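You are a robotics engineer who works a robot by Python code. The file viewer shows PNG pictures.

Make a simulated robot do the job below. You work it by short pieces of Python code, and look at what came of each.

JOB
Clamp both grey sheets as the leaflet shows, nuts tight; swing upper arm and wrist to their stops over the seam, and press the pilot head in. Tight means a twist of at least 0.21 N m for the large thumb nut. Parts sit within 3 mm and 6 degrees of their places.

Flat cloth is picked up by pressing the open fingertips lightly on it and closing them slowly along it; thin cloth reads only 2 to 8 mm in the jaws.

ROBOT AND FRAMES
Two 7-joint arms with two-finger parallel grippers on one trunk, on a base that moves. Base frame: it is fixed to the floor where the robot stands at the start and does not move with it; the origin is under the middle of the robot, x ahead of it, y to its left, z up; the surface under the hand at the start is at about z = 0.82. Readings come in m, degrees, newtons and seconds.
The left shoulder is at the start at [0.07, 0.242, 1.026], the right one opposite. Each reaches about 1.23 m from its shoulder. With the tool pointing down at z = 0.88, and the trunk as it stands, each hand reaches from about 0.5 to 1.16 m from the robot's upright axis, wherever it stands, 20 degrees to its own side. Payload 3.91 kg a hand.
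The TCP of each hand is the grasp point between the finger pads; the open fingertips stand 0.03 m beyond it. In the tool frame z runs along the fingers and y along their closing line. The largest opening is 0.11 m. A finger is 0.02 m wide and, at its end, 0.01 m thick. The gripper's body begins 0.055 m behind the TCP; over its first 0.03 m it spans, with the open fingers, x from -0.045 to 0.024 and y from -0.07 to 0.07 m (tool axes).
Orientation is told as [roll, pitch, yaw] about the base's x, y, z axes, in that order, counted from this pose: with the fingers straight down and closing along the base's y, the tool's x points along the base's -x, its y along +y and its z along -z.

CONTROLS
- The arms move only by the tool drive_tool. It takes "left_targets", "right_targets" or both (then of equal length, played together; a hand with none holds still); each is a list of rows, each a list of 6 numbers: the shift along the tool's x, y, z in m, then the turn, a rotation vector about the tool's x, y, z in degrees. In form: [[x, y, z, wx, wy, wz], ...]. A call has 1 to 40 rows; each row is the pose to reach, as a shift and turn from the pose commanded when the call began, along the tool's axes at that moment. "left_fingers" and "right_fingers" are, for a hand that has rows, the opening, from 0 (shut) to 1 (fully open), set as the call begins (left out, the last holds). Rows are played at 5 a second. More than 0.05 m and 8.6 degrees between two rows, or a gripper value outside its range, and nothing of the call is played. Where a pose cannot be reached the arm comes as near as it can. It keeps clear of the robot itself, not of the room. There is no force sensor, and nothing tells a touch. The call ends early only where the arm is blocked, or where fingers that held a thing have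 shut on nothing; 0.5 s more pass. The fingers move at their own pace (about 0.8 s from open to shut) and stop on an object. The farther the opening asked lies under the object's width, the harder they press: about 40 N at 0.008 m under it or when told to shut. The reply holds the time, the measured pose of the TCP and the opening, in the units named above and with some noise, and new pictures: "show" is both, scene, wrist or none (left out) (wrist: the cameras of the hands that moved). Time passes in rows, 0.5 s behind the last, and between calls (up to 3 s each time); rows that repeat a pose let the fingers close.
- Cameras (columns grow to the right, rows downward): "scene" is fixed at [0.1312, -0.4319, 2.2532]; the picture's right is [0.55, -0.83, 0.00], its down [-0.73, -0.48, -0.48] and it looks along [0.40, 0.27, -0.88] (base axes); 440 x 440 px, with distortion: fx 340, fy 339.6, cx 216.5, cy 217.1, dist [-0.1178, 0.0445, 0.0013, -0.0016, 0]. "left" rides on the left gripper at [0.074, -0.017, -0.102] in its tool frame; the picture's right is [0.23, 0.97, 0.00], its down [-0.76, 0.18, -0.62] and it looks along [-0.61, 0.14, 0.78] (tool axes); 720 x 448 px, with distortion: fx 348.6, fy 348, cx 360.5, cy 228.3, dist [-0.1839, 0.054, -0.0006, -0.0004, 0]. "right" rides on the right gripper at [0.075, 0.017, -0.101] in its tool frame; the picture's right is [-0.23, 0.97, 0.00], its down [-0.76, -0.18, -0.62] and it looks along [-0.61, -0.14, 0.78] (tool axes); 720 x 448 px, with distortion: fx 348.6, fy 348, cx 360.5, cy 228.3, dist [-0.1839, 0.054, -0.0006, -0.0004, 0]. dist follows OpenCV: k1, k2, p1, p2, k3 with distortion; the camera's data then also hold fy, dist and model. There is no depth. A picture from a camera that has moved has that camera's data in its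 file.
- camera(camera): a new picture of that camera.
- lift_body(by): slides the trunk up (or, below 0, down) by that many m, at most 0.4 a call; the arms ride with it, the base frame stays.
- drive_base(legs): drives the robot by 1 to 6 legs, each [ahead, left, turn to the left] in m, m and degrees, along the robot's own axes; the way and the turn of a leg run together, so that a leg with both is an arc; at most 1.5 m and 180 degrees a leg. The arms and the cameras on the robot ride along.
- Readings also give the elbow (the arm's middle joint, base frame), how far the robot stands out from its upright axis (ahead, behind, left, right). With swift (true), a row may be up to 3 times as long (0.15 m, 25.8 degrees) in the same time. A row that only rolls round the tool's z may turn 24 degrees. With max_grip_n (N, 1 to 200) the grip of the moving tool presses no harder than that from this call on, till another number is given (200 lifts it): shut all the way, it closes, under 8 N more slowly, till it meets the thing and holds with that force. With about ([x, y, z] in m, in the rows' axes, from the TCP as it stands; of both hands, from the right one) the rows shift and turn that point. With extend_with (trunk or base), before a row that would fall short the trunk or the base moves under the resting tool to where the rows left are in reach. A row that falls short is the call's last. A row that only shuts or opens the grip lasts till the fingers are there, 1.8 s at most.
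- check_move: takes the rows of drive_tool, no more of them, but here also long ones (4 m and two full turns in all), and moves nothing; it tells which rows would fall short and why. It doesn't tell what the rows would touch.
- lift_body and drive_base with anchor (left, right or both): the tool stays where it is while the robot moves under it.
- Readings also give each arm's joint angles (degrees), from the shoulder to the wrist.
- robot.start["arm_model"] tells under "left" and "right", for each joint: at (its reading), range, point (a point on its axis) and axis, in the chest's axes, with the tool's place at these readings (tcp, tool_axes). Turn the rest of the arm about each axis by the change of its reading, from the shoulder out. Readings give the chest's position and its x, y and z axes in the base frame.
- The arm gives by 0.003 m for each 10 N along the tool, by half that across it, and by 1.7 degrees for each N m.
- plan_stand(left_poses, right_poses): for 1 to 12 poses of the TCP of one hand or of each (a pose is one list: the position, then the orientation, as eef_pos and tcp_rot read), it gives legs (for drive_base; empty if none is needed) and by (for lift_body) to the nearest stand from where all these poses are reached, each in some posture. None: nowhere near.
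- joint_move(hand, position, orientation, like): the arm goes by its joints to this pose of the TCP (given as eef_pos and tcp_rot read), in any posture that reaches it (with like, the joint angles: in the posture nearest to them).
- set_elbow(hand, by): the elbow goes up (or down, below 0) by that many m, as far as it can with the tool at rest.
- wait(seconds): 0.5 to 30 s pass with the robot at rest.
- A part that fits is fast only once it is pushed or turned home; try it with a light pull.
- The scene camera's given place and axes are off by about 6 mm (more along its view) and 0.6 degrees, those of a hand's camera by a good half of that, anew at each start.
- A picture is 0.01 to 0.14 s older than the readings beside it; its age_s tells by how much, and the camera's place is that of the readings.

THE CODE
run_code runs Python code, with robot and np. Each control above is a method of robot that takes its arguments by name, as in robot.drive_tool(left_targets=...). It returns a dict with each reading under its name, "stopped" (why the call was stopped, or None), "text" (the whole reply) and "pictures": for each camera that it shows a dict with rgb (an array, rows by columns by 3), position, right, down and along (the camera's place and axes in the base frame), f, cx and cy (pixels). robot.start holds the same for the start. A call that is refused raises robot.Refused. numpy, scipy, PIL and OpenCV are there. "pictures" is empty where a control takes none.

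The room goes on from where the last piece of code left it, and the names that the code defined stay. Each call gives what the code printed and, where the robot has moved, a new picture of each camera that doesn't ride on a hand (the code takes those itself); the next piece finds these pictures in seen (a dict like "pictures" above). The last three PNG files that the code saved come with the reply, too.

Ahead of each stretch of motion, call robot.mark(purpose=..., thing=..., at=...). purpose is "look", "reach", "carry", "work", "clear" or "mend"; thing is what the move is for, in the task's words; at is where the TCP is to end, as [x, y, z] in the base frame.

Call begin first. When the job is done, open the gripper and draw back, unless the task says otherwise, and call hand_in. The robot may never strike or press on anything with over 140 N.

Request:
begin()

```text
The code runs in /workdir/runs/start0.
time: 0.0
left_eef_pos: [0.5387, 0.0563, 1.1062]
left_tcp_rot: [0.1, 0.0, 0.1]
left_width: 0.1102
left_joint angles: [93.7, 32.7, -59.4, 122.6, -68.7, 115.1, -84.5]
left_elbow: [0.5414, 0.5078, 1.0769]
right_eef_pos: [0.5382, -0.434, 1.1359]
right_tcp_rot: [0.1, 0.0, 0.0]
right_width: 0.1099
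right_joint angles: [-2.2, 118.5, 23.5, 120.5, -55.5, 91.4, -142.5]
right_elbow: [0.1166, -0.7107, 1.2971]
trunk travel left (down, up): [-0.471, 0.469]
robot x, y, heading: [0.0006, -0.0043, 0.0]
stands out: [0.638, 0.27, 0.598, 0.814]
chest position: [0.0074, -0.0009, 1.026]
chest axes: [[1.0, 0.0, -0.0073], [0.0, 1.0, 0.0023], [0.0073, -0.0023, 1.0]]
at 0 s; pictures: scene
```

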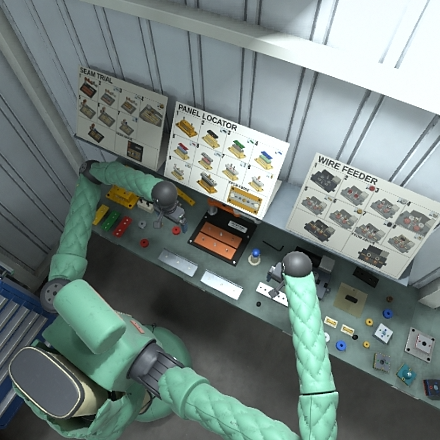

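```python
from PIL import Image
import cv2
print(robot.start.keys())
print(robot.start['text'])
P={}
for c in ['scene','left','right']:
    r=robot.camera(camera=c)
    P[c]=r['pictures'][c]
    print({k:v for k,v in P[c].items() if k!='rgb'})
im=Image.fromarray(P['scene']['rgb']).resize((1320,1320),Image.LANCZOS); im.save('scene.png')
Image.fromarray(P['left']['rgb']).resize((1440,896),Image.LANCZOS).save('l.png')
Image.fromarray(P['right']['rgb']).resize((1440,896),Image.LANCZOS).save('r.png')
print(robot.start['arm_model'])
```

```text
dict_keys(['stopped', 'text', 'time', 'left_eef_pos', 'left_tcp_rot', 'left_width', 'left_joint angles', 'left_elbow', 'right_eef_pos', 'right_tcp_rot', 'right_width', 'right_joint angles', 'right_elbow', 'trunk travel left (down, up)', 'robot x, y, heading', 'stands out', 'chest position', 'chest axes', 'pictures', 'arm_model'])
time: 0.0
left_eef_pos: [0.5387, 0.0563, 1.1062]
left_tcp_rot: [0.1, 0.0, 0.1]
left_width: 0.1102
left_joint angles: [93.7, 32.7, -59.4, 122.6, -68.7, 115.1, -84.5]
left_elbow: [0.5414, 0.5078, 1.0769]
right_eef_pos: [0.5382, -0.434, 1.1359]
right_tcp_rot: [0.1, 0.0, 0.0]
right_width: 0.1099
right_joint angles: [-2.2, 118.5, 23.5, 120.5, -55.5, 91.4, -142.5]
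right_elbow: [0.1166, -0.7107, 1.2971]
trunk travel left (down, up): [-0.471, 0.469]
robot x, y, heading: [0.0006, -0.0043, 0.0]
stands out: [0.638, 0.27, 0.598, 0.814]
chest position: [0.0074, -0.0009, 1.026]
chest axes: [[1.0, 0.0, -0.0073], [0.0, 1.0, 0.0023], [0.0073, -0.0023, 1.0]]
{'position': array([ 0.1312, -0.4319,  2.2532]), 'right': array([ 0.5504, -0.8349,  0.    ]), 'down': array([-0.7305, -0.4816, -0.4842]), 'along': array([ 0.4043,  0.2665, -0.875 ]), 'f': 340.0, 'cx': 216.5, 'cy': 217.1, 'fy': 339.6, 'dist': array([-0.1178,  0.0445,  0.0013, -0.0016,  0.    ]), 'model': 'radial', 'age_s': 0.08}
{'position': array([0.4645, 0.0405, 1.208 ]), 'right': array([-0.2268,  0.9739,  0.0019]), 'down': array([0.7621, 0.1762, 0.623 ]), 'along': array([ 0.6064,  0.1428, -0.7822]), 'f': 348.6, 'cx': 360.5, 'cy': 228.3, 'fy': 348.0, 'dist': array([-0.1839,  0.054 , -0.0006, -0.0004,  0.    ]), 'model': 'radial', 'age_s': 0.052}
{'position': array([ 0.4636, -0.4168,  1.2369]), 'right': array([2.256e-01, 9.742e-01, 3.000e-04]), 'down': array([ 0.7624, -0.1768,  0.6225]), 'along': array([ 0.6065, -0.1401, -0.7827]), 'f': 348.6, 'cx': 360.5, 'cy': 228.3, 'fy': 348.0, 'dist': array([-0.1839,  0.054 , -0.0006, -0.0004,  0.    ]), 'model': 'radial', 'age_s': 0.025}
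{'left': {'at': [93.68, 32.67, -59.36, 122.59, -68.67, 115.1, -84.49], 'range': [[-66.0, 170.0], [-23.0, 147.0], [-147.0, 147.0], [2.0, 144.0], [-164.0, 164.0], [-115.0, 115.0], [-172.0, 172.0]], 'point': [[0.0626, 0.1582, 0.0008], [0.0626, 0.2448, 0.0006], [0.1988, 0.3324, 0.0102], [0.5325, 0.51, 0.0526], [0.5525, 0.3686, 0.1334], [0.521, 0.0631, 0.278], [0.5218, 0.0629, 0.223]], 'axis': [[0.0, -1.0, 0.0023], [-0.0714, 0.0023, 0.9974], [-0.8397, -0.5399, -0.0589], [0.3358, -0.431, -0.8375], [0.0927, 0.9, -0.4259], [0.9953, -0.0959, 0.0141], [-0.0138, 0.0033, 0.9999]], 'slides': [False, False, False, False, False, False, False], 'tcp': [0.5236, 0.0625, 0.088], 'tool_axes': [[-0.9999, 0.0, -0.0138], [0.0, 1.0, -0.0033], [0.0138, -0.0033, -0.9999]]}, 'right': {'at': [-2.23, 118.48, 23.51, 120.49, -55.49, 91.44, -142.46], 'range': [[-66.0, 170.0], [-23.0, 147.0], [-147.0, 147.0], [2.0, 144.0], [-164.0, 164.0], [-115.0, 115.0], [-172.0, 172.0]], 'point': [[0.0625, -0.1535, 0.0015], [0.0625, -0.2402, 0.0017], [0.065, -0.3826, 0.0794], [0.1051, -0.7078, 0.2725], [0.2495, -0.6349, 0.2992], [0.5183, -0.4279, 0.3107], [0.5191, -0.4281, 0.2557]], 'axis': [[0.0, -1.0, 0.0023], [-0.9995, 0.0001, 0.0316], [0.0151, -0.8779, 0.4786], [-0.3731, 0.4391, 0.8173], [0.7918, 0.6099, 0.0338], [-0.6099, 0.7924, -0.011], [0.0136, -0.0034, -0.9999]], 'slides': [False, False, False, False, False, False, False], 'tcp': [0.5209, -0.4285, 0.1207], 'tool_axes': [[-0.9999, -0.0009, -0.0136], [-0.0008, 1.0, -0.0034], [0.0136, -0.0034, -0.9999]]}}
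at 0 s; pictures: scene.png, l.png, r.png
```

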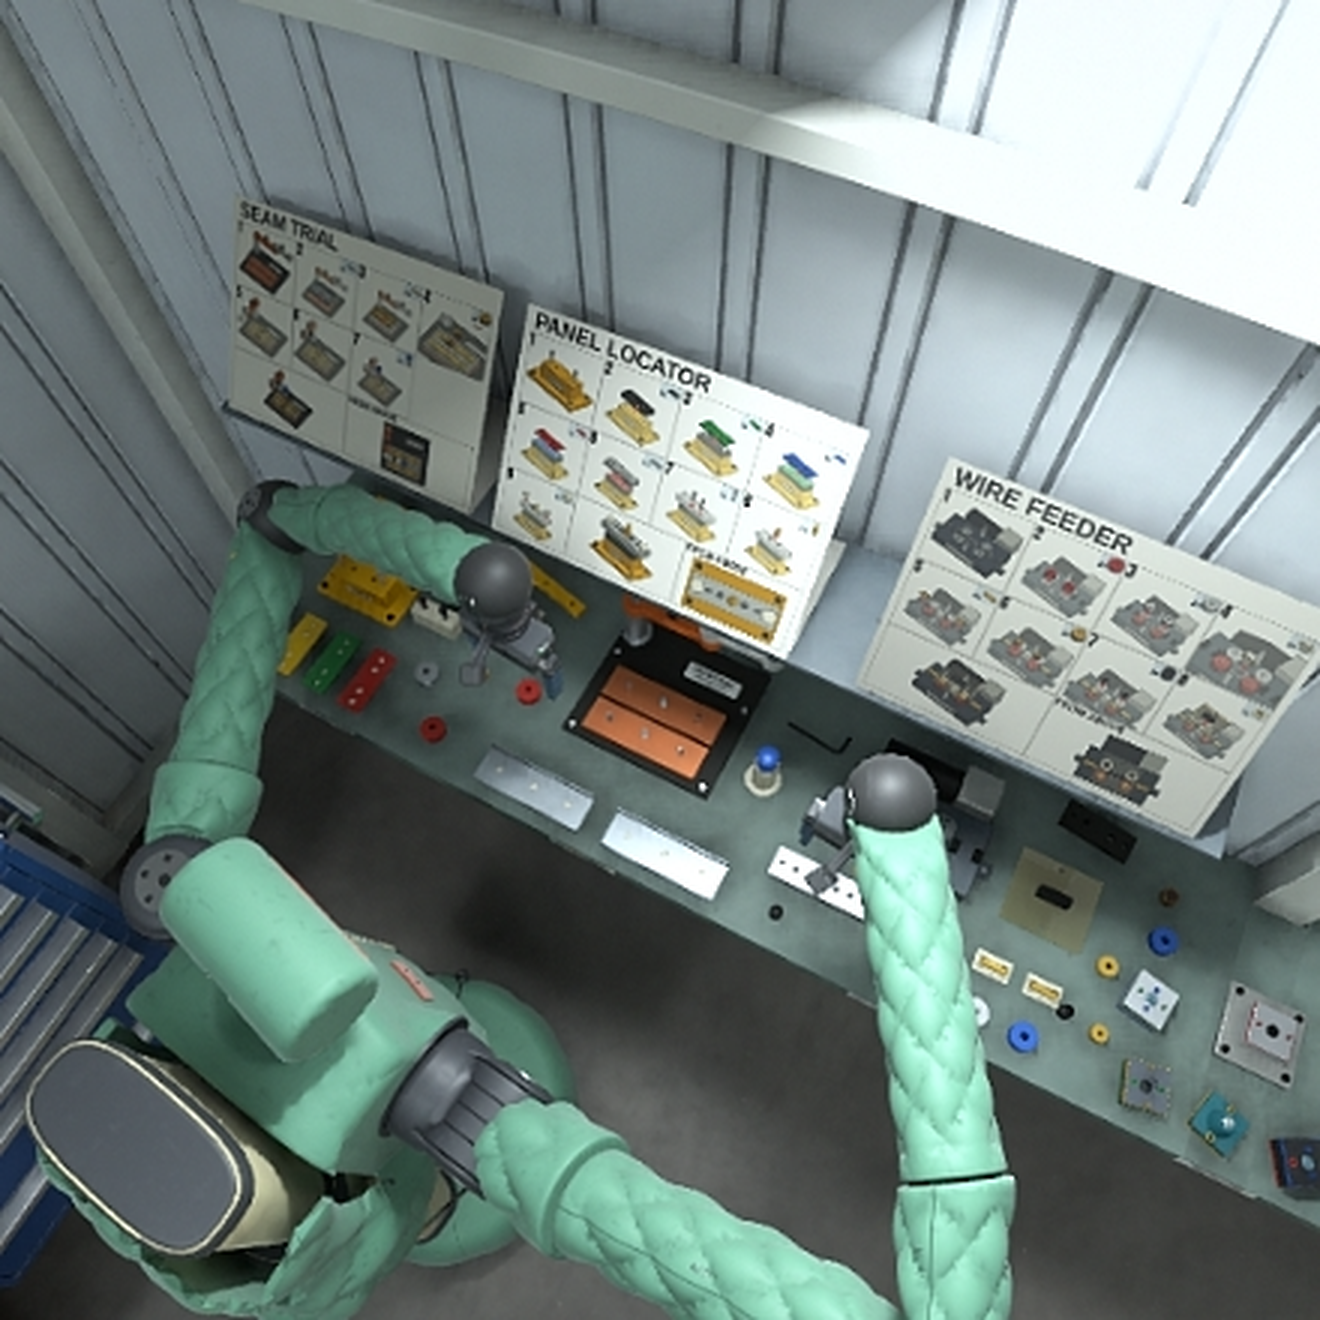

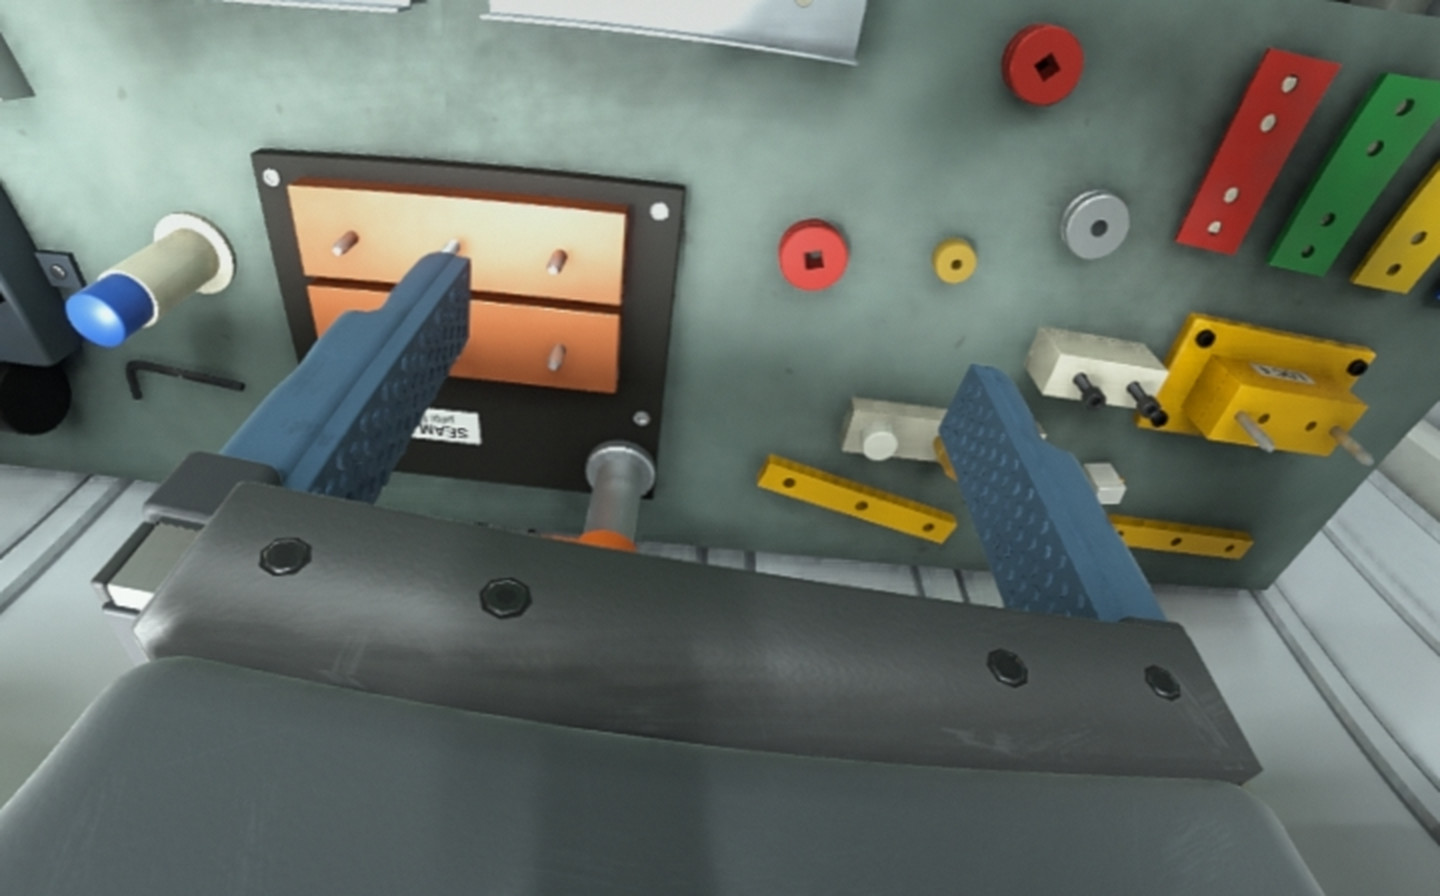

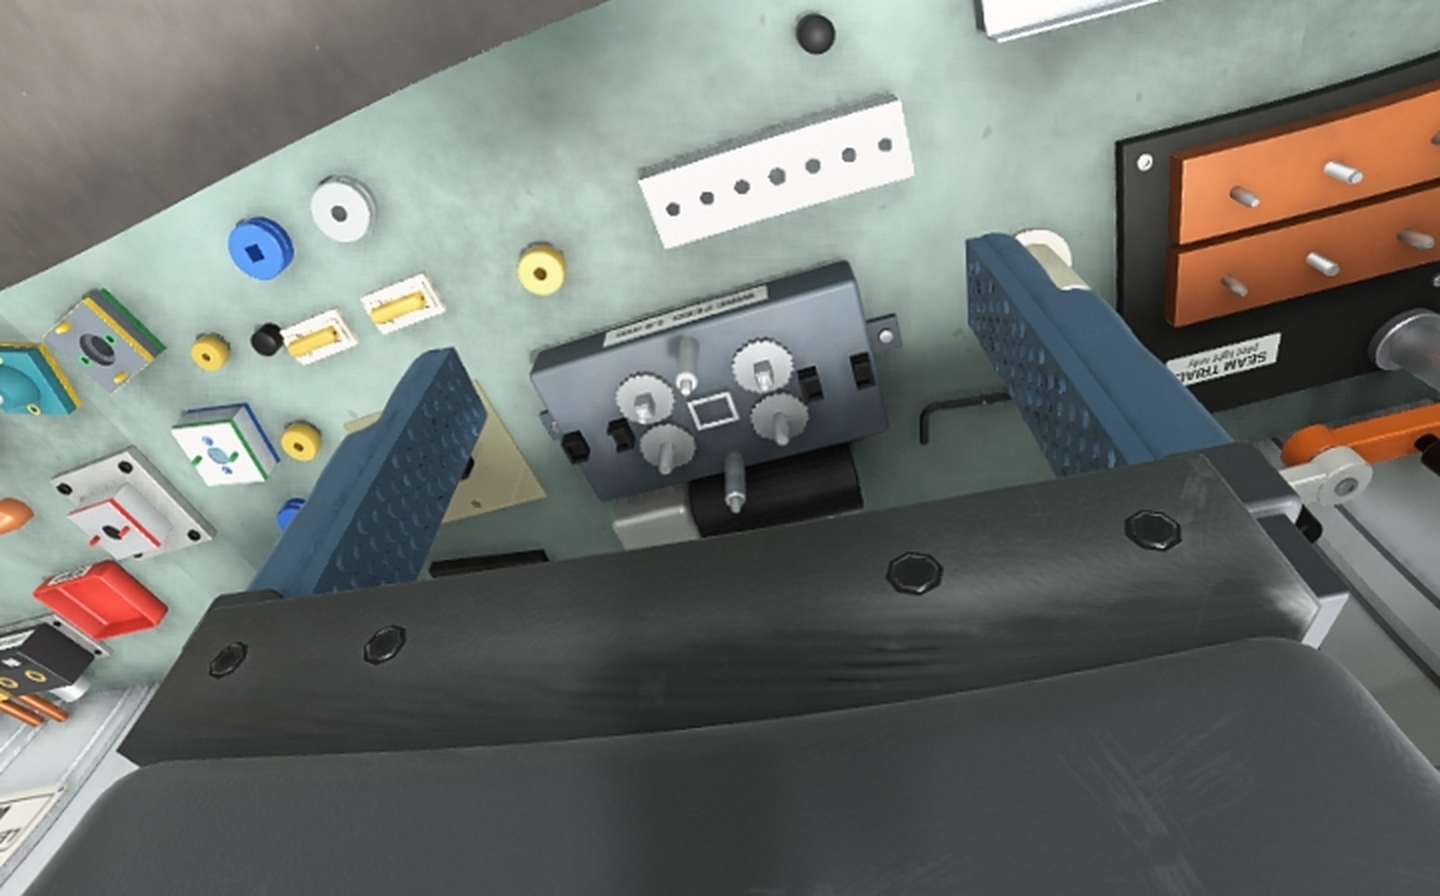

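```python
from scipy.spatial.transform import Rotation as Rot
def K(p): return np.array([[p['f'],0,p['cx']],[0,p.get('fy',p['f']),p['cy']],[0,0,1.]])
def Rc(p): return np.stack([p['right'],p['down'],p['along']],1)
def ray(p,u,v):
    n=cv2.undistortPointsIter(np.array([[[u,v]]],float),K(p),np.array(p['dist']),None,None,(cv2.TERM_CRITERIA_COUNT|cv2.TERM_CRITERIA_EPS,100,1e-10))[0,0]
    d=Rc(p)@np.array([n[0],n[1],1]); return d/np.linalg.norm(d)
def onz(p,u,v,z):
    d=ray(p,u,v); o=np.array(p['position']); return o+d*(z-o[2])/d[2]
def proj(p,X):
    X=np.atleast_2d(np.array(X,float)); c=(X-p['position'])@Rc(p)
    return cv2.projectPoints(c,np.zeros(3),np.zeros(3),K(p),np.array(p['dist']))[0][:,0]
def tri(obs):
    A=np.zeros((3,3));b=np.zeros(3)
    for p,u,v in obs:
        d=ray(p,u,v);M=np.eye(3)-np.outer(d,d);A+=M;b+=M@p['position']
    X=np.linalg.solve(A,b)
    return X,[np.linalg.norm(np.cross(X-p['position'],ray(p,u,v))) for p,u,v in obs]
def snap(c,n=4):
    ps=[robot.camera(camera=c)['pictures'][c] for i in range(n)]
    p=dict(ps[-1]); p['rgb']=np.mean([q['rgb'].astype(float) for q in ps],0).round().astype(np.uint8)
    for k in ['position','right','down','along']: p[k]=np.mean([q[k] for q in ps],0)
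    return p
def crop(p,x0,y0,x1,y1,s,name,grid=None,gain=1):
    im=cv2.resize(p['rgb'][y0:y1,x0:x1],None,fx=s,fy=s,interpolation=cv2.INTER_CUBIC)
    im=np.clip(im.astype(float)*gain,0,255).astype(np.uint8)
    if grid:
        for x in range((x0//grid+1)*grid,x1,grid):
            X=int((x-x0+.5)*s); cv2.line(im,(X,0),(X,8),(255,0,255),1); cv2.putText(im,str(x),(X-12,20),0,0.4,(255,0,255),1)
        for y in range((y0//grid+1)*grid,y1,grid):
            Y=int((y-y0+.5)*s); cv2.line(im,(0,Y),(8,Y),(255,0,255),1); cv2.putText(im,str(y),(10,Y+4),0,0.4,(255,0,255),1)
    Image.fromarray(im).save(name)
def ortho(p,x0,x1,y0,y1,z,res,name=None,grid=0.02,gain=1):
    # picture up = +x, picture right = -y
    xs=np.arange(x1,x0,-res); ys=np.arange(y1,y0,-res)
    Y,X=np.meshgrid(ys,xs)
    pts=np.stack([X,Y,np.full_like(X,z)],-1).reshape(-1,3)
    c=(pts-p['position'])@Rc(p)
    a=c[:,0]/c[:,2];b=c[:,1]/c[:,2];r2=a*a+b*b;k1,k2,p1,p2,k3=p['dist'];f=1+k1*r2+k2*r2*r2
    u=(a*f+2*p1*a*b+p2*(r2+2*a*a))*p['f']+p['cx'];v=(b*f+p1*(r2+2*b*b)+2*p2*a*b)*p['fy']+p['cy']
    u[c[:,2]<=0]=-10
    im=cv2.remap(p['rgb'],u.reshape(X.shape).astype(np.float32),v.reshape(X.shape).astype(np.float32),cv2.INTER_CUBIC)
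    im=np.clip(im.astype(float)*gain,0,255).astype(np.uint8)
    if grid:
        for x in np.arange(np.ceil(x0/grid)*grid,x1,grid):
            r=int(round((x1-x)/res)); cv2.line(im,(0,r),(10,r),(255,0,255),1); cv2.putText(im,'%.3f'%x,(12,r+4),0,0.4,(255,0,255),1)
            for y in np.arange(np.ceil(y0/grid)*grid,y1,grid):
                cv2.circle(im,(int(round((y1-y)/res)),r),1,(255,0,255),-1)
        for y in np.arange(np.ceil(y0/grid)*grid,y1,grid):
            r=int(round((y1-y)/res)); cv2.line(im,(r,0),(r,10),(255,0,255),1); cv2.putText(im,'%.3f'%y,(r-20,22),0,0.4,(255,0,255),1)
    if name: Image.fromarray(im).save(name)
    return im
np.set_printoptions(precision=4,suppress=True)
S0=snap('scene',12);L0=snap('left',6);R0=snap('right',6)
crop(S0,70,60,180,175,11,'a.png',10,1.3)
crop(S0,140,185,300,310,9,'b.png',10)
ortho(S0,0.35,0.9,-0.75,0.45,0.82,0.0008,'c.png',0.05)
```

```text
at 0 s; pictures: a.png, b.png, c.png
```

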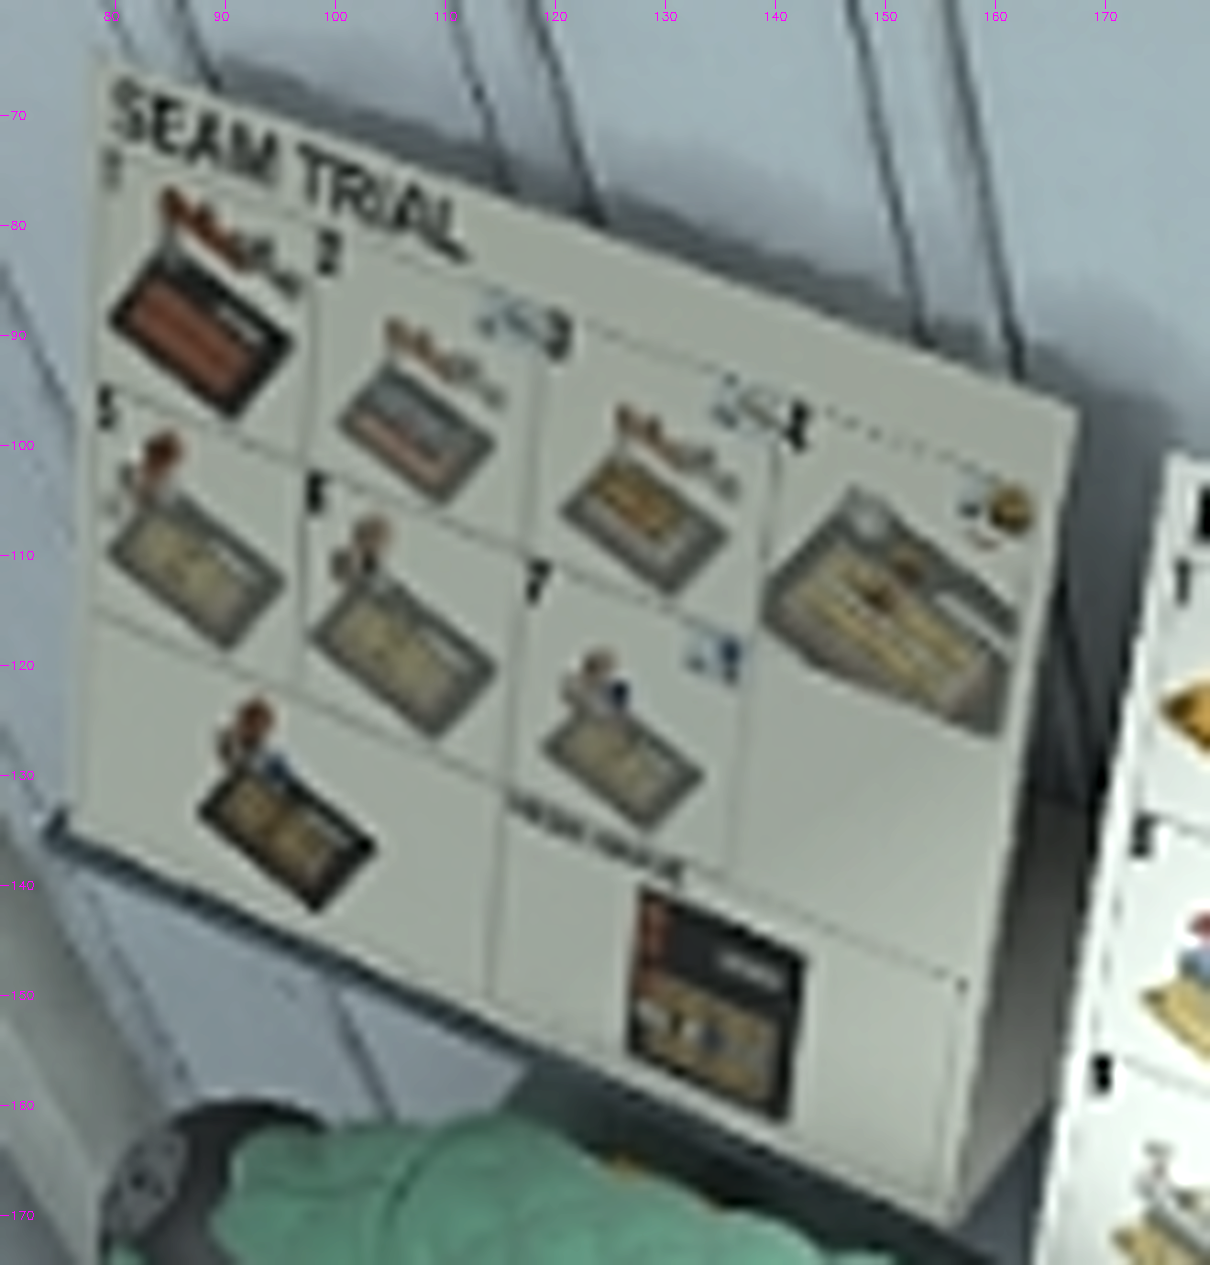

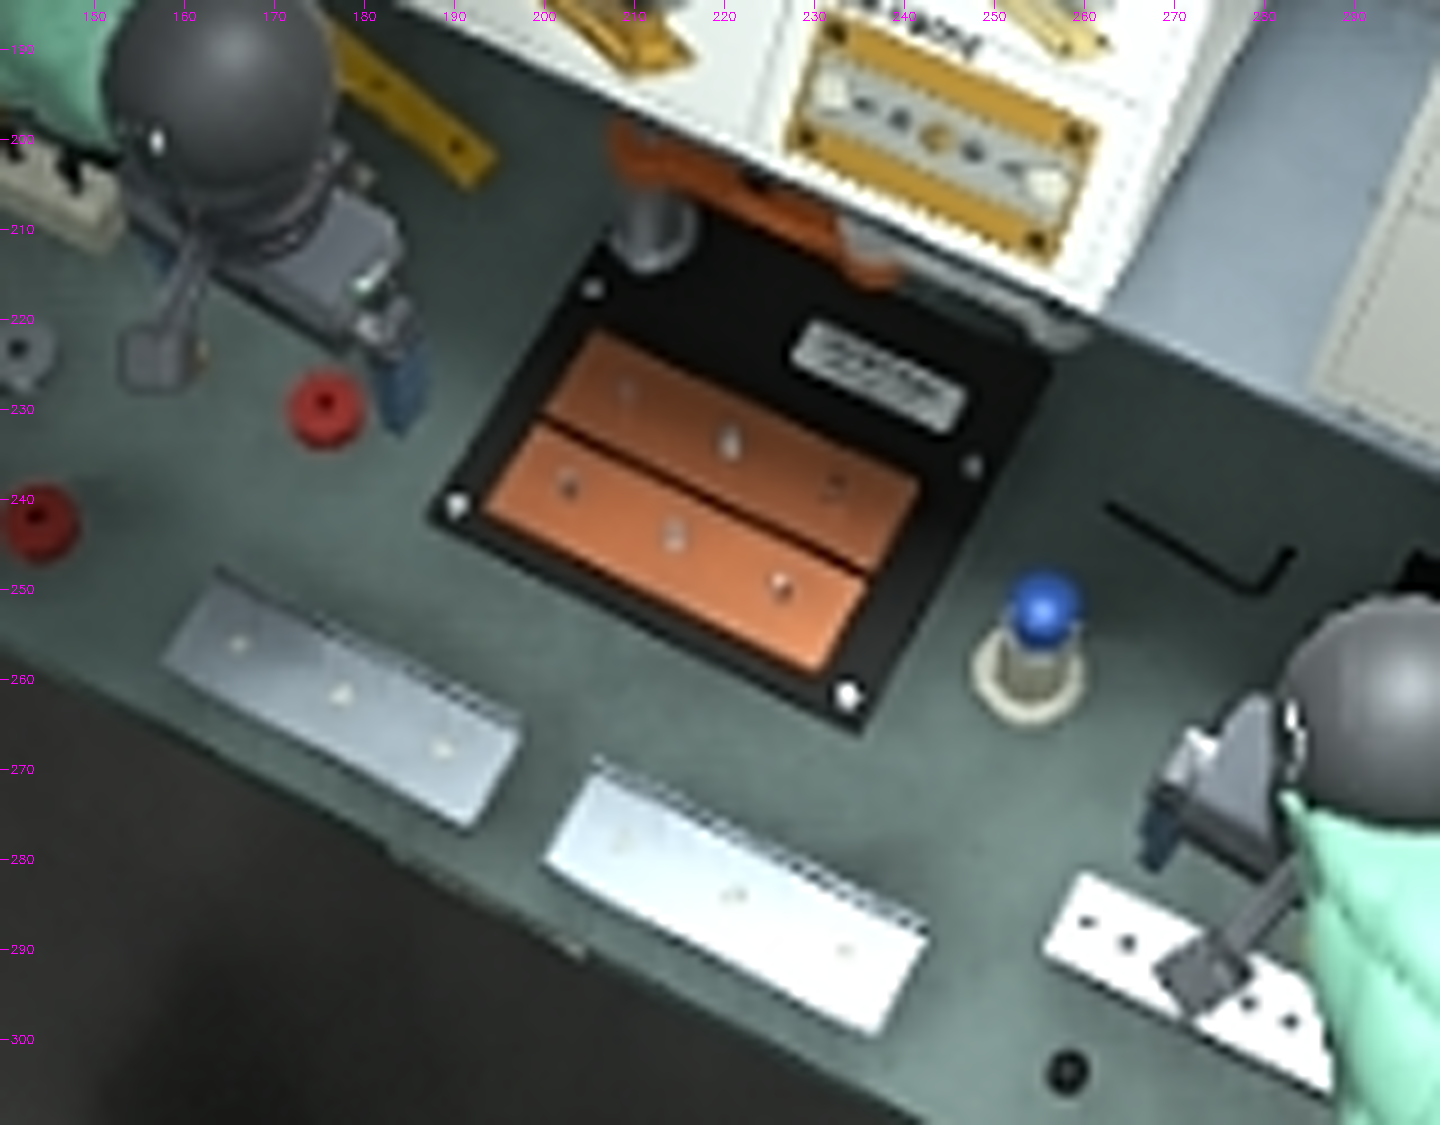

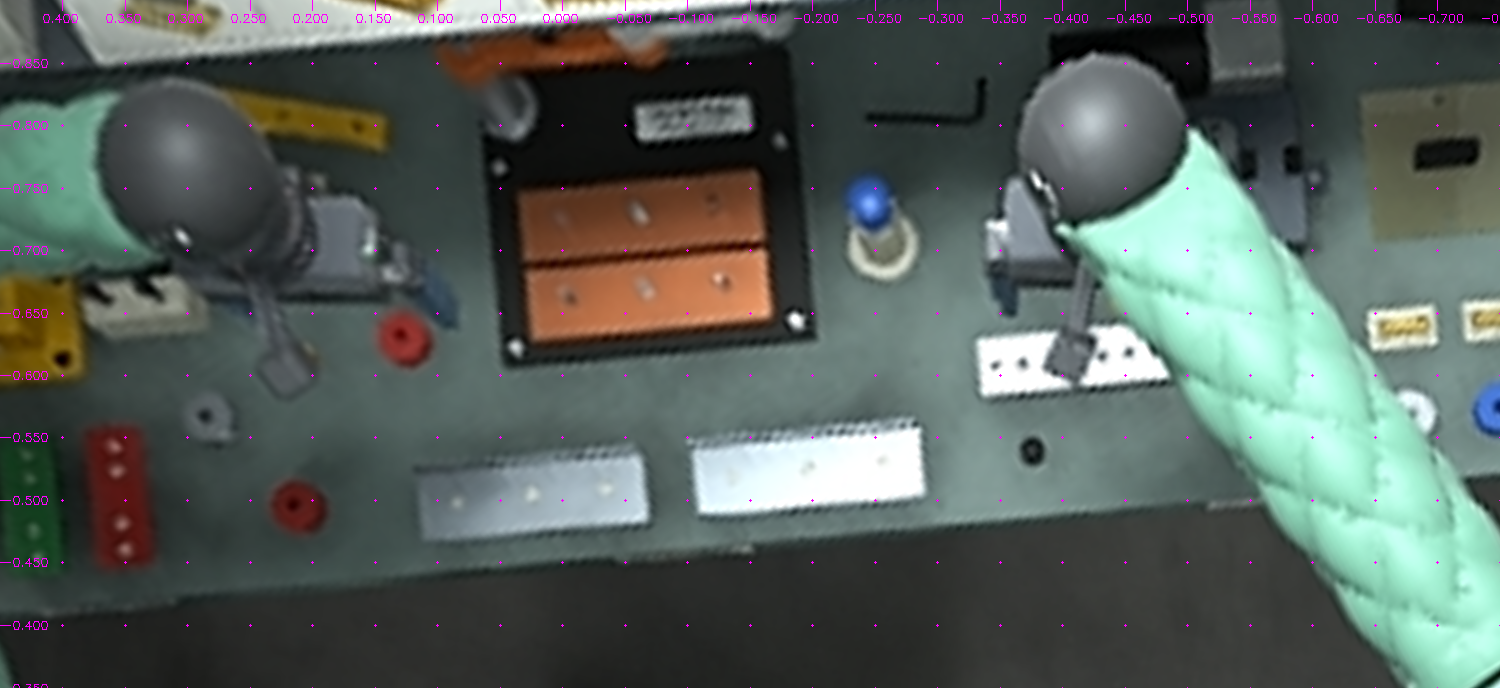

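```python
ortho(L0,0.40,1.0,-0.35,0.65,0.82,0.0007,'a.png',0.05)
ortho(R0,0.40,1.0,-0.85,0.15,0.82,0.0007,'b.png',0.05)
for z in [0.95,1.0,1.05,1.1,1.15]:
    print(z,[onz(S0,u,v,z) for u,v in [(76,135),(156,171),(164,176),(262,218),(287,229),(397,279)]])
for z in [1.25,1.3,1.35,1.4]:
    print(z,[onz(S0,u,v,z) for u,v in [(78.5,65),(167.5,97),(176,101),(289,144)]])
crop(R0,540,20,720,300,5,'c.png',20)
```

```text
0.95 [array([0.74  , 0.8452, 0.95  ]), array([0.7847, 0.3441, 0.95  ]), array([0.7824, 0.2938, 0.95  ]), array([ 0.8395, -0.2041,  0.95  ]), array([ 0.8521, -0.3218,  0.95  ]), array([ 0.8998, -0.8158,  0.95  ])]
1.0 [array([0.7166, 0.7962, 1.    ]), array([0.7596, 0.3143, 1.    ]), array([0.7574, 0.266 , 1.    ]), array([ 0.8123, -0.2128,  1.    ]), array([ 0.8244, -0.326 ,  1.    ]), array([ 0.8703, -0.8011,  1.    ])]
1.05 [array([0.6933, 0.7472, 1.05  ]), array([0.7346, 0.2845, 1.05  ]), array([0.7324, 0.2382, 1.05  ]), array([ 0.7851, -0.2216,  1.05  ]), array([ 0.7967, -0.3302,  1.05  ]), array([ 0.8409, -0.7864,  1.05  ])]
1.1 [array([0.6699, 0.6982, 1.1   ]), array([0.7095, 0.2547, 1.1   ]), array([0.7074, 0.2103, 1.1   ]), array([ 0.7579, -0.2303,  1.1   ]), array([ 0.7691, -0.3345,  1.1   ]), array([ 0.8114, -0.7716,  1.1   ])]
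1.15 [array([0.6466, 0.6492, 1.15  ]), array([0.6844, 0.225 , 1.15  ]), array([0.6825, 0.1825, 1.15  ]), array([ 0.7308, -0.239 ,  1.15  ]), array([ 0.7414, -0.3387,  1.15  ]), array([ 0.7819, -0.7569,  1.15  ])]
1.25 [array([0.9244, 0.8722, 1.25  ]), array([0.9713, 0.373 , 1.25  ]), array([0.971 , 0.3271, 1.25  ]), array([ 1.0209, -0.1827,  1.25  ])]
1.3 [array([0.8849, 0.8072, 1.3   ]), array([0.9294, 0.3328, 1.3   ]), array([0.9292, 0.2893, 1.3   ]), array([ 0.9766, -0.1951,  1.3   ])]
1.35 [array([0.8453, 0.7422, 1.35  ]), array([0.8876, 0.2927, 1.35  ]), array([0.8873, 0.2514, 1.35  ]), array([ 0.9322, -0.2075,  1.35  ])]
1.4 [array([0.8058, 0.6772, 1.4   ]), array([0.8457, 0.2526, 1.4   ]), array([0.8455, 0.2136, 1.4   ]), array([ 0.8879, -0.2199,  1.4   ])]
at 0 s; pictures: a.png, b.png, c.png
```

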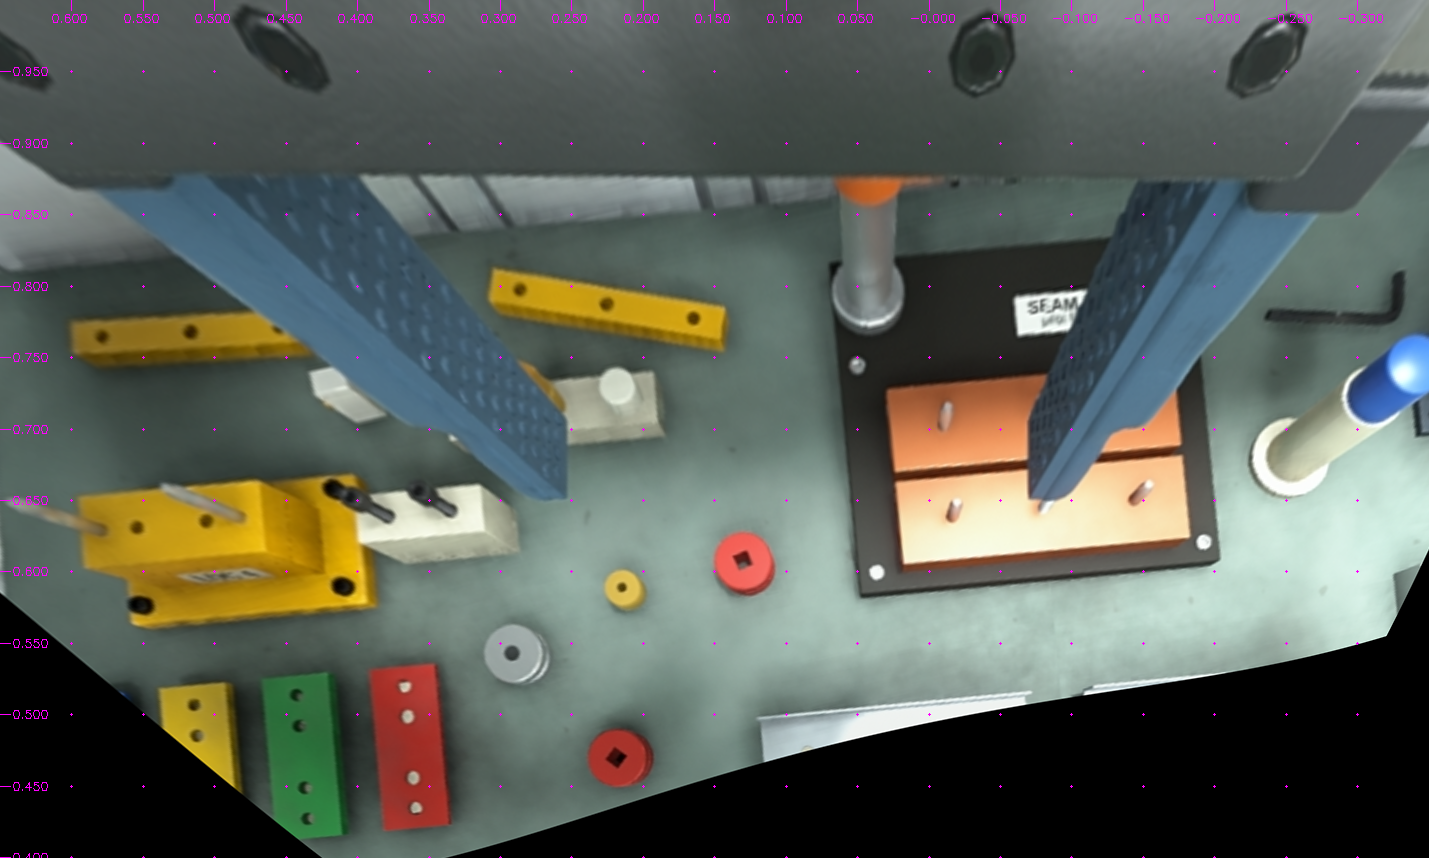

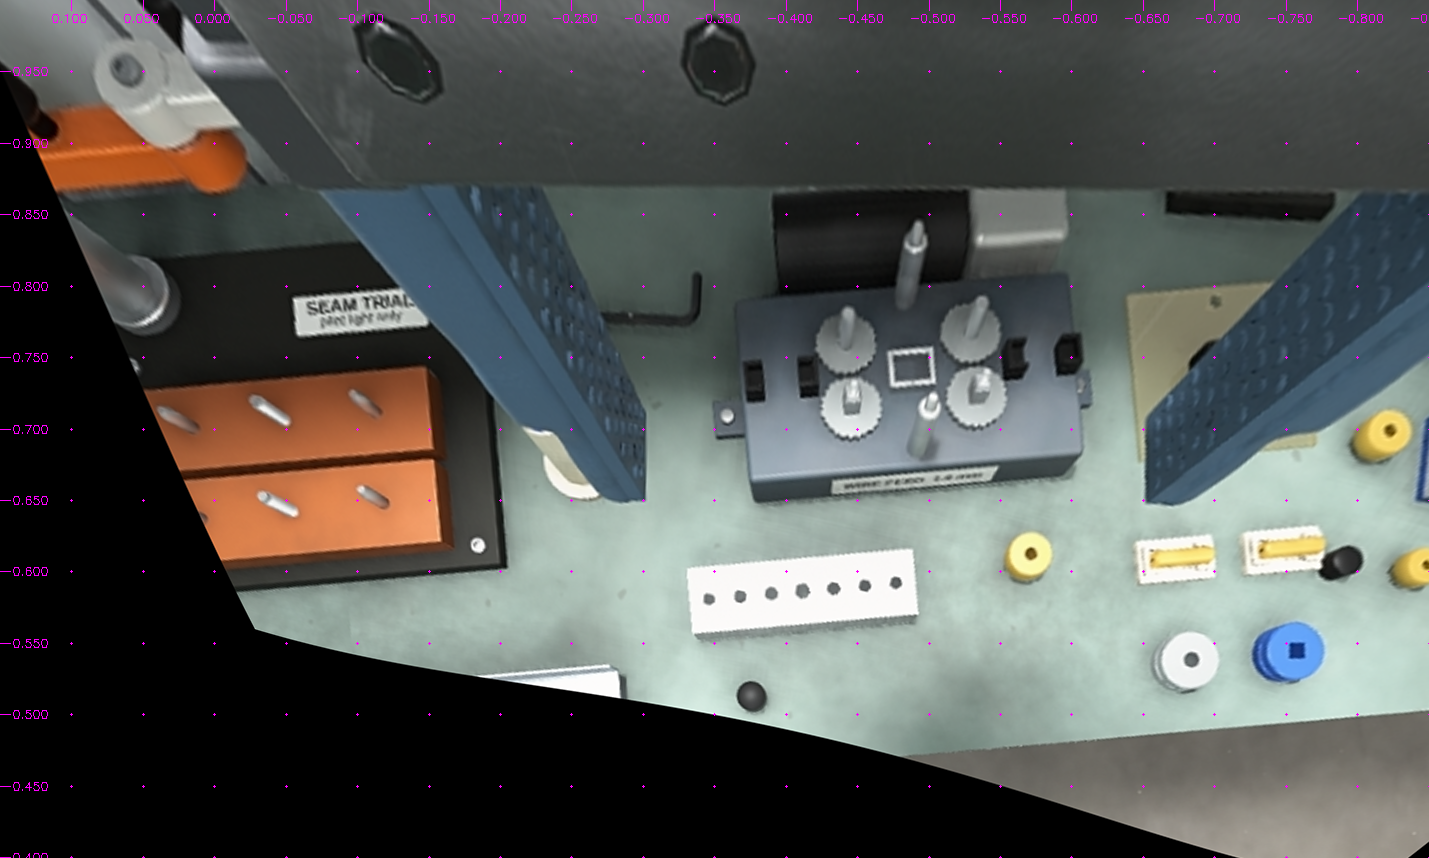

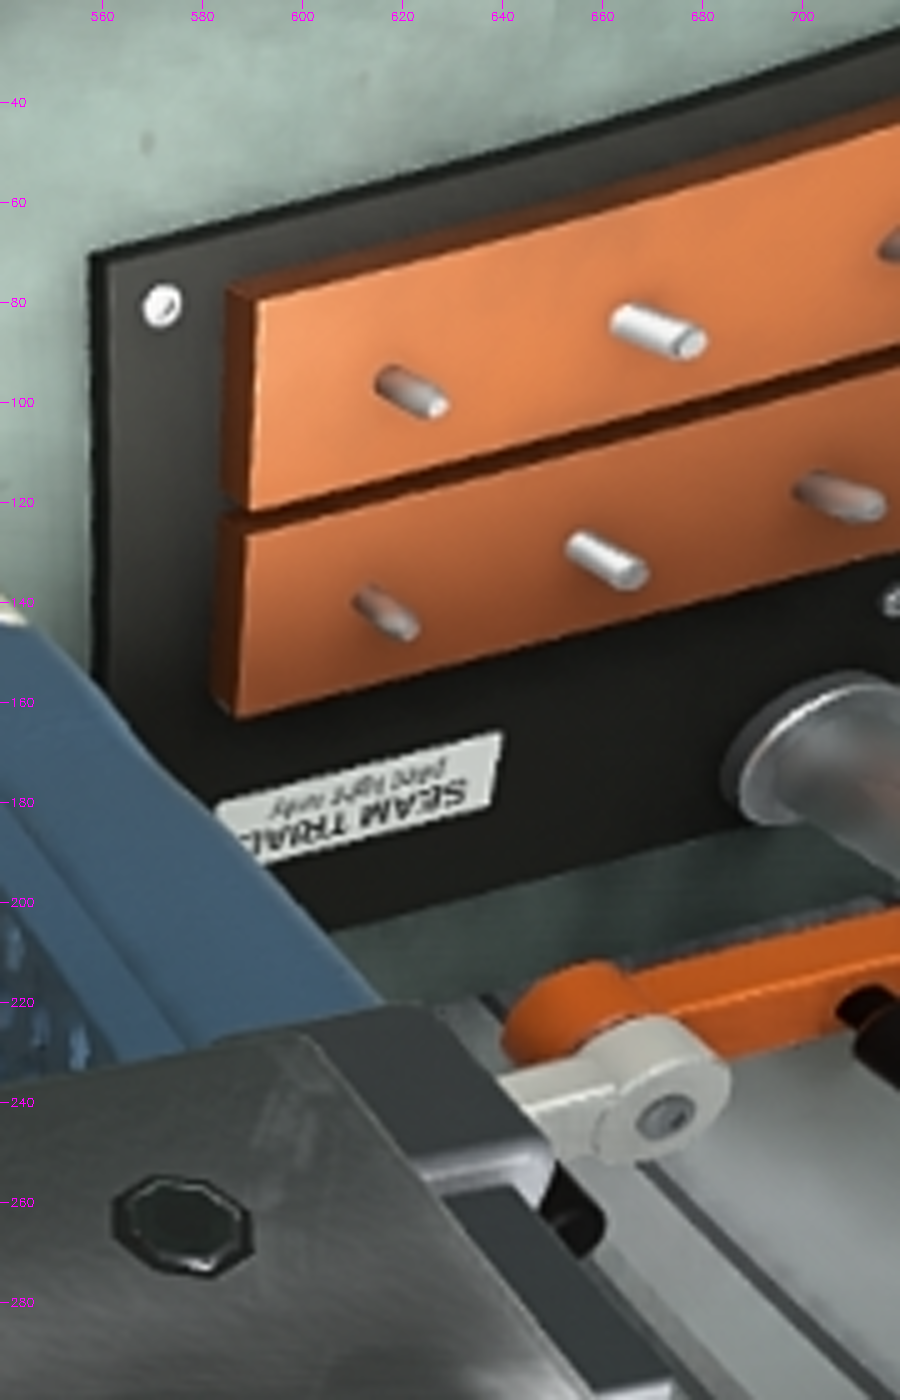

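```python
R00=np.diag([-1.,1,-1])
def RR(rpy): return Rot.from_euler('xyz',rpy,degrees=True).as_matrix()@R00
def RPY(R): return Rot.from_matrix(R@R00.T).as_euler('xyz',degrees=True)
def meas(r,h): return np.array(r[h+'_eef_pos']),RR(r[h+'_tcp_rot'])
def state(n=4):
    rs=[robot.camera(camera='scene') for i in range(n)]
    return rs
rs=state(3)
print(rs[0].keys()); print(rs[0]['text'])
crop(S0,0,60,200,340,4,'a.png',20,1.5)
crop(S0,280,200,440,440,5,'b.png',20,1.2)
print(onz(S0,55,249,0),onz(S0,20,271,0))
```

```text
dict_keys(['stopped', 'text', 'taken', 'pictures'])
taken
[0.2936 1.1    0.    ] [0.0239 1.1914 0.    ]
at 0 s; pictures: a.png, b.png
```

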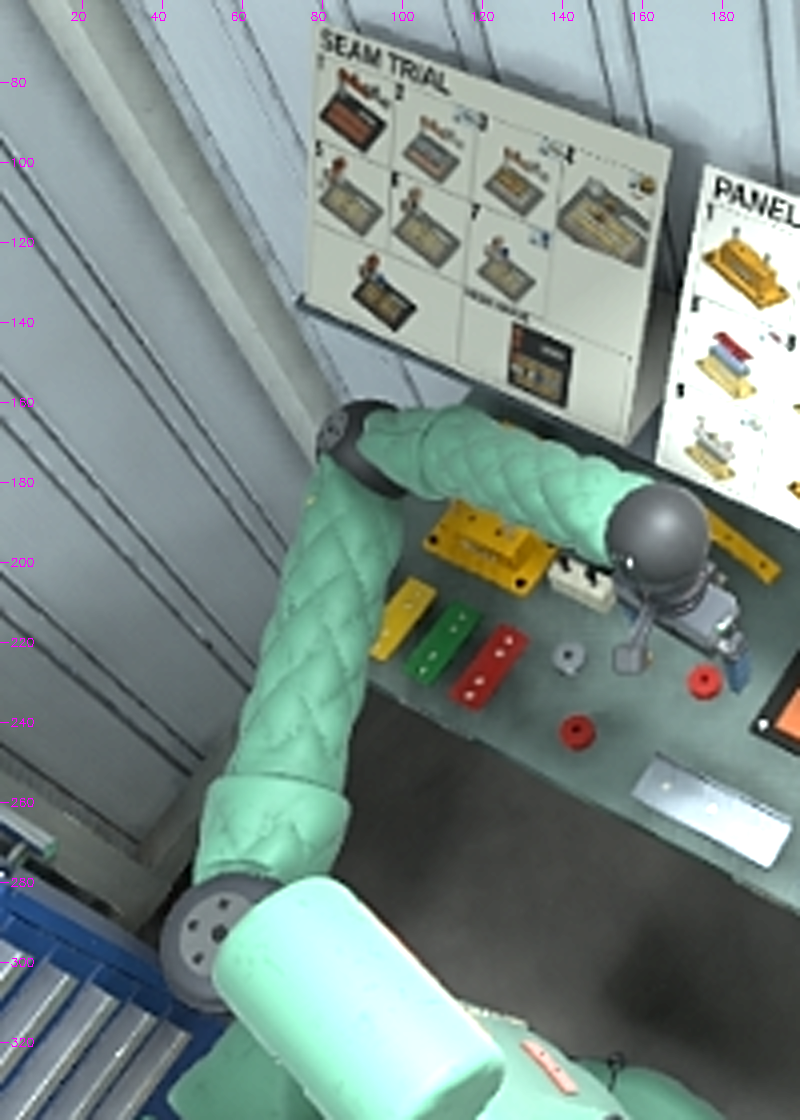

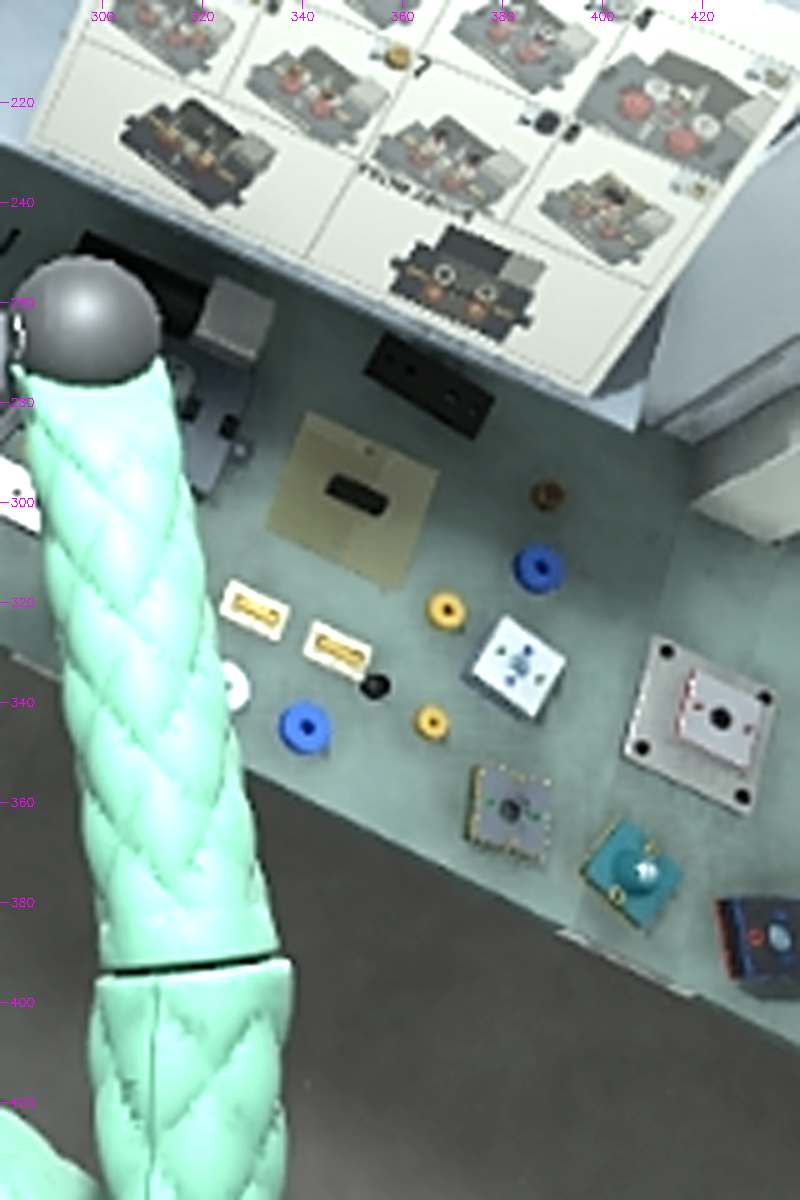

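```python
from scipy.spatial.transform import Slerp
CMD={h:meas(robot.start,h) for h in ['left','right']}
LAST=robot.start
def asR(r):
    r=np.array(r,float); return r if r.shape==(3,3) else RR(r)
def interp(p0,R0_,wps,step=0.04,astep=8):
    out=[]
    for w in wps:
        p1=np.array(w[0],float);R1=R0_ if w[1] is None else asR(w[1])
        st=w[2] if len(w)>2 else step
        rv=Rot.from_matrix(R0_.T@R1).as_rotvec()
        n=max(1,int(np.ceil(np.linalg.norm(p1-p0)/st-1e-6)),int(np.ceil(np.degrees(np.linalg.norm(rv))/astep-1e-6)))
        for i in range(1,n+1): out.append((p0+(p1-p0)*i/n,R0_@Rot.from_rotvec(rv*i/n).as_matrix()))
        p0,R0_=p1,R1
    return out
def torows(h,poses):
    p0,R0_=CMD[h]
    return [[float(a) for a in list(R0_.T@(p-p0))+list(Rot.from_matrix(R0_.T@R).as_rotvec(degrees=True))] for p,R in poses]
def rep(r,hs):
    for h in hs:
        p,R=meas(r,h)
        print(h,'t',r['time'],'pos',p,'rot',r[h+'_tcp_rot'],'w',r[h+'_width'],'err mm',np.round((p-CMD[h][0])*1000,1),'deg',np.round(Rot.from_matrix(R@CMD[h][1].T).as_rotvec(degrees=True),1),'\n   q',r[h+'_joint angles'],'elbow',r[h+'_elbow'],'chest',r['chest position'])
    if r['stopped']: print('STOPPED',r['text'])
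def play(h,poses,f=None,quiet=False,**kw):
    global LAST
    for i in range(0,len(poses),40):
        ps=poses[i:i+40]
        a={h+'_targets':torows(h,ps)}
        if f is not None and i==0: a[h+'_fingers']=float(np.clip(f/0.11,0,1))
        r=robot.drive_tool(**a,**kw); LAST=r
        CMD[h]=ps[-1]
        if r['stopped']:
            rep(r,[h]); CMD[h]=meas(r,h); return r
    if not quiet: rep(r,[h])
    return r
def go(h,wps,f=None,step=0.04,astep=8,**kw):
    return play(h,interp(*CMD[h],wps,step,astep),f,**kw)
def chk(h,wps,step=0.05,astep=8.5):
    ps=interp(*CMD[h],wps,step,astep)
    if len(ps)>40: ps=interp(*CMD[h],wps,step*3,astep*3)
    r=robot.check_move(**{h+'_targets':torows(h,ps)}); print(r['text']); return r
r=chk('left',[([0.53,0.23,1.27],[0,-22,0]),([0.55,0.43,1.40],[0,-42,-5])])
print(r.keys())
```

```text
every row is in reach
dict_keys(['stopped', 'text', 'every row is in reach', 'pictures'])
at 0 s; pictures: scene
```

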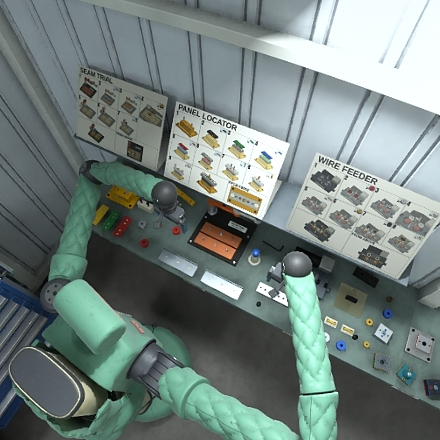

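```python
robot.mark(purpose='look',thing='leaflet',at=[0.55,0.43,1.40])
r=go('left',[([0.52,0.20,1.24],[0,-20,-3])])
L1=snap('left',6)
def show(p,name,s=2,flip=False):
    im=Image.fromarray(p['rgb']).resize((p['rgb'].shape[1]*s,p['rgb'].shape[0]*s),Image.LANCZOS)
    if flip: im=im.rotate(180)
    im.save(name)
show(L1,'a.png')
```

```text
left t 1.5 pos [0.5203 0.202  1.24  ] rot [-0.2, -19.9, -3.1] w 0.1102 err mm [0.3 2.  0. ] deg [-0.2  0.1 -0.2] 
   q [124.1, 54.0, -75.9, 124.9, -67.7, 104.3, -107.8] elbow [0.3511, 0.6573, 1.2317] chest [0.0048, -0.0011, 1.0269]
at 2 s; pictures: scene, a.png
```

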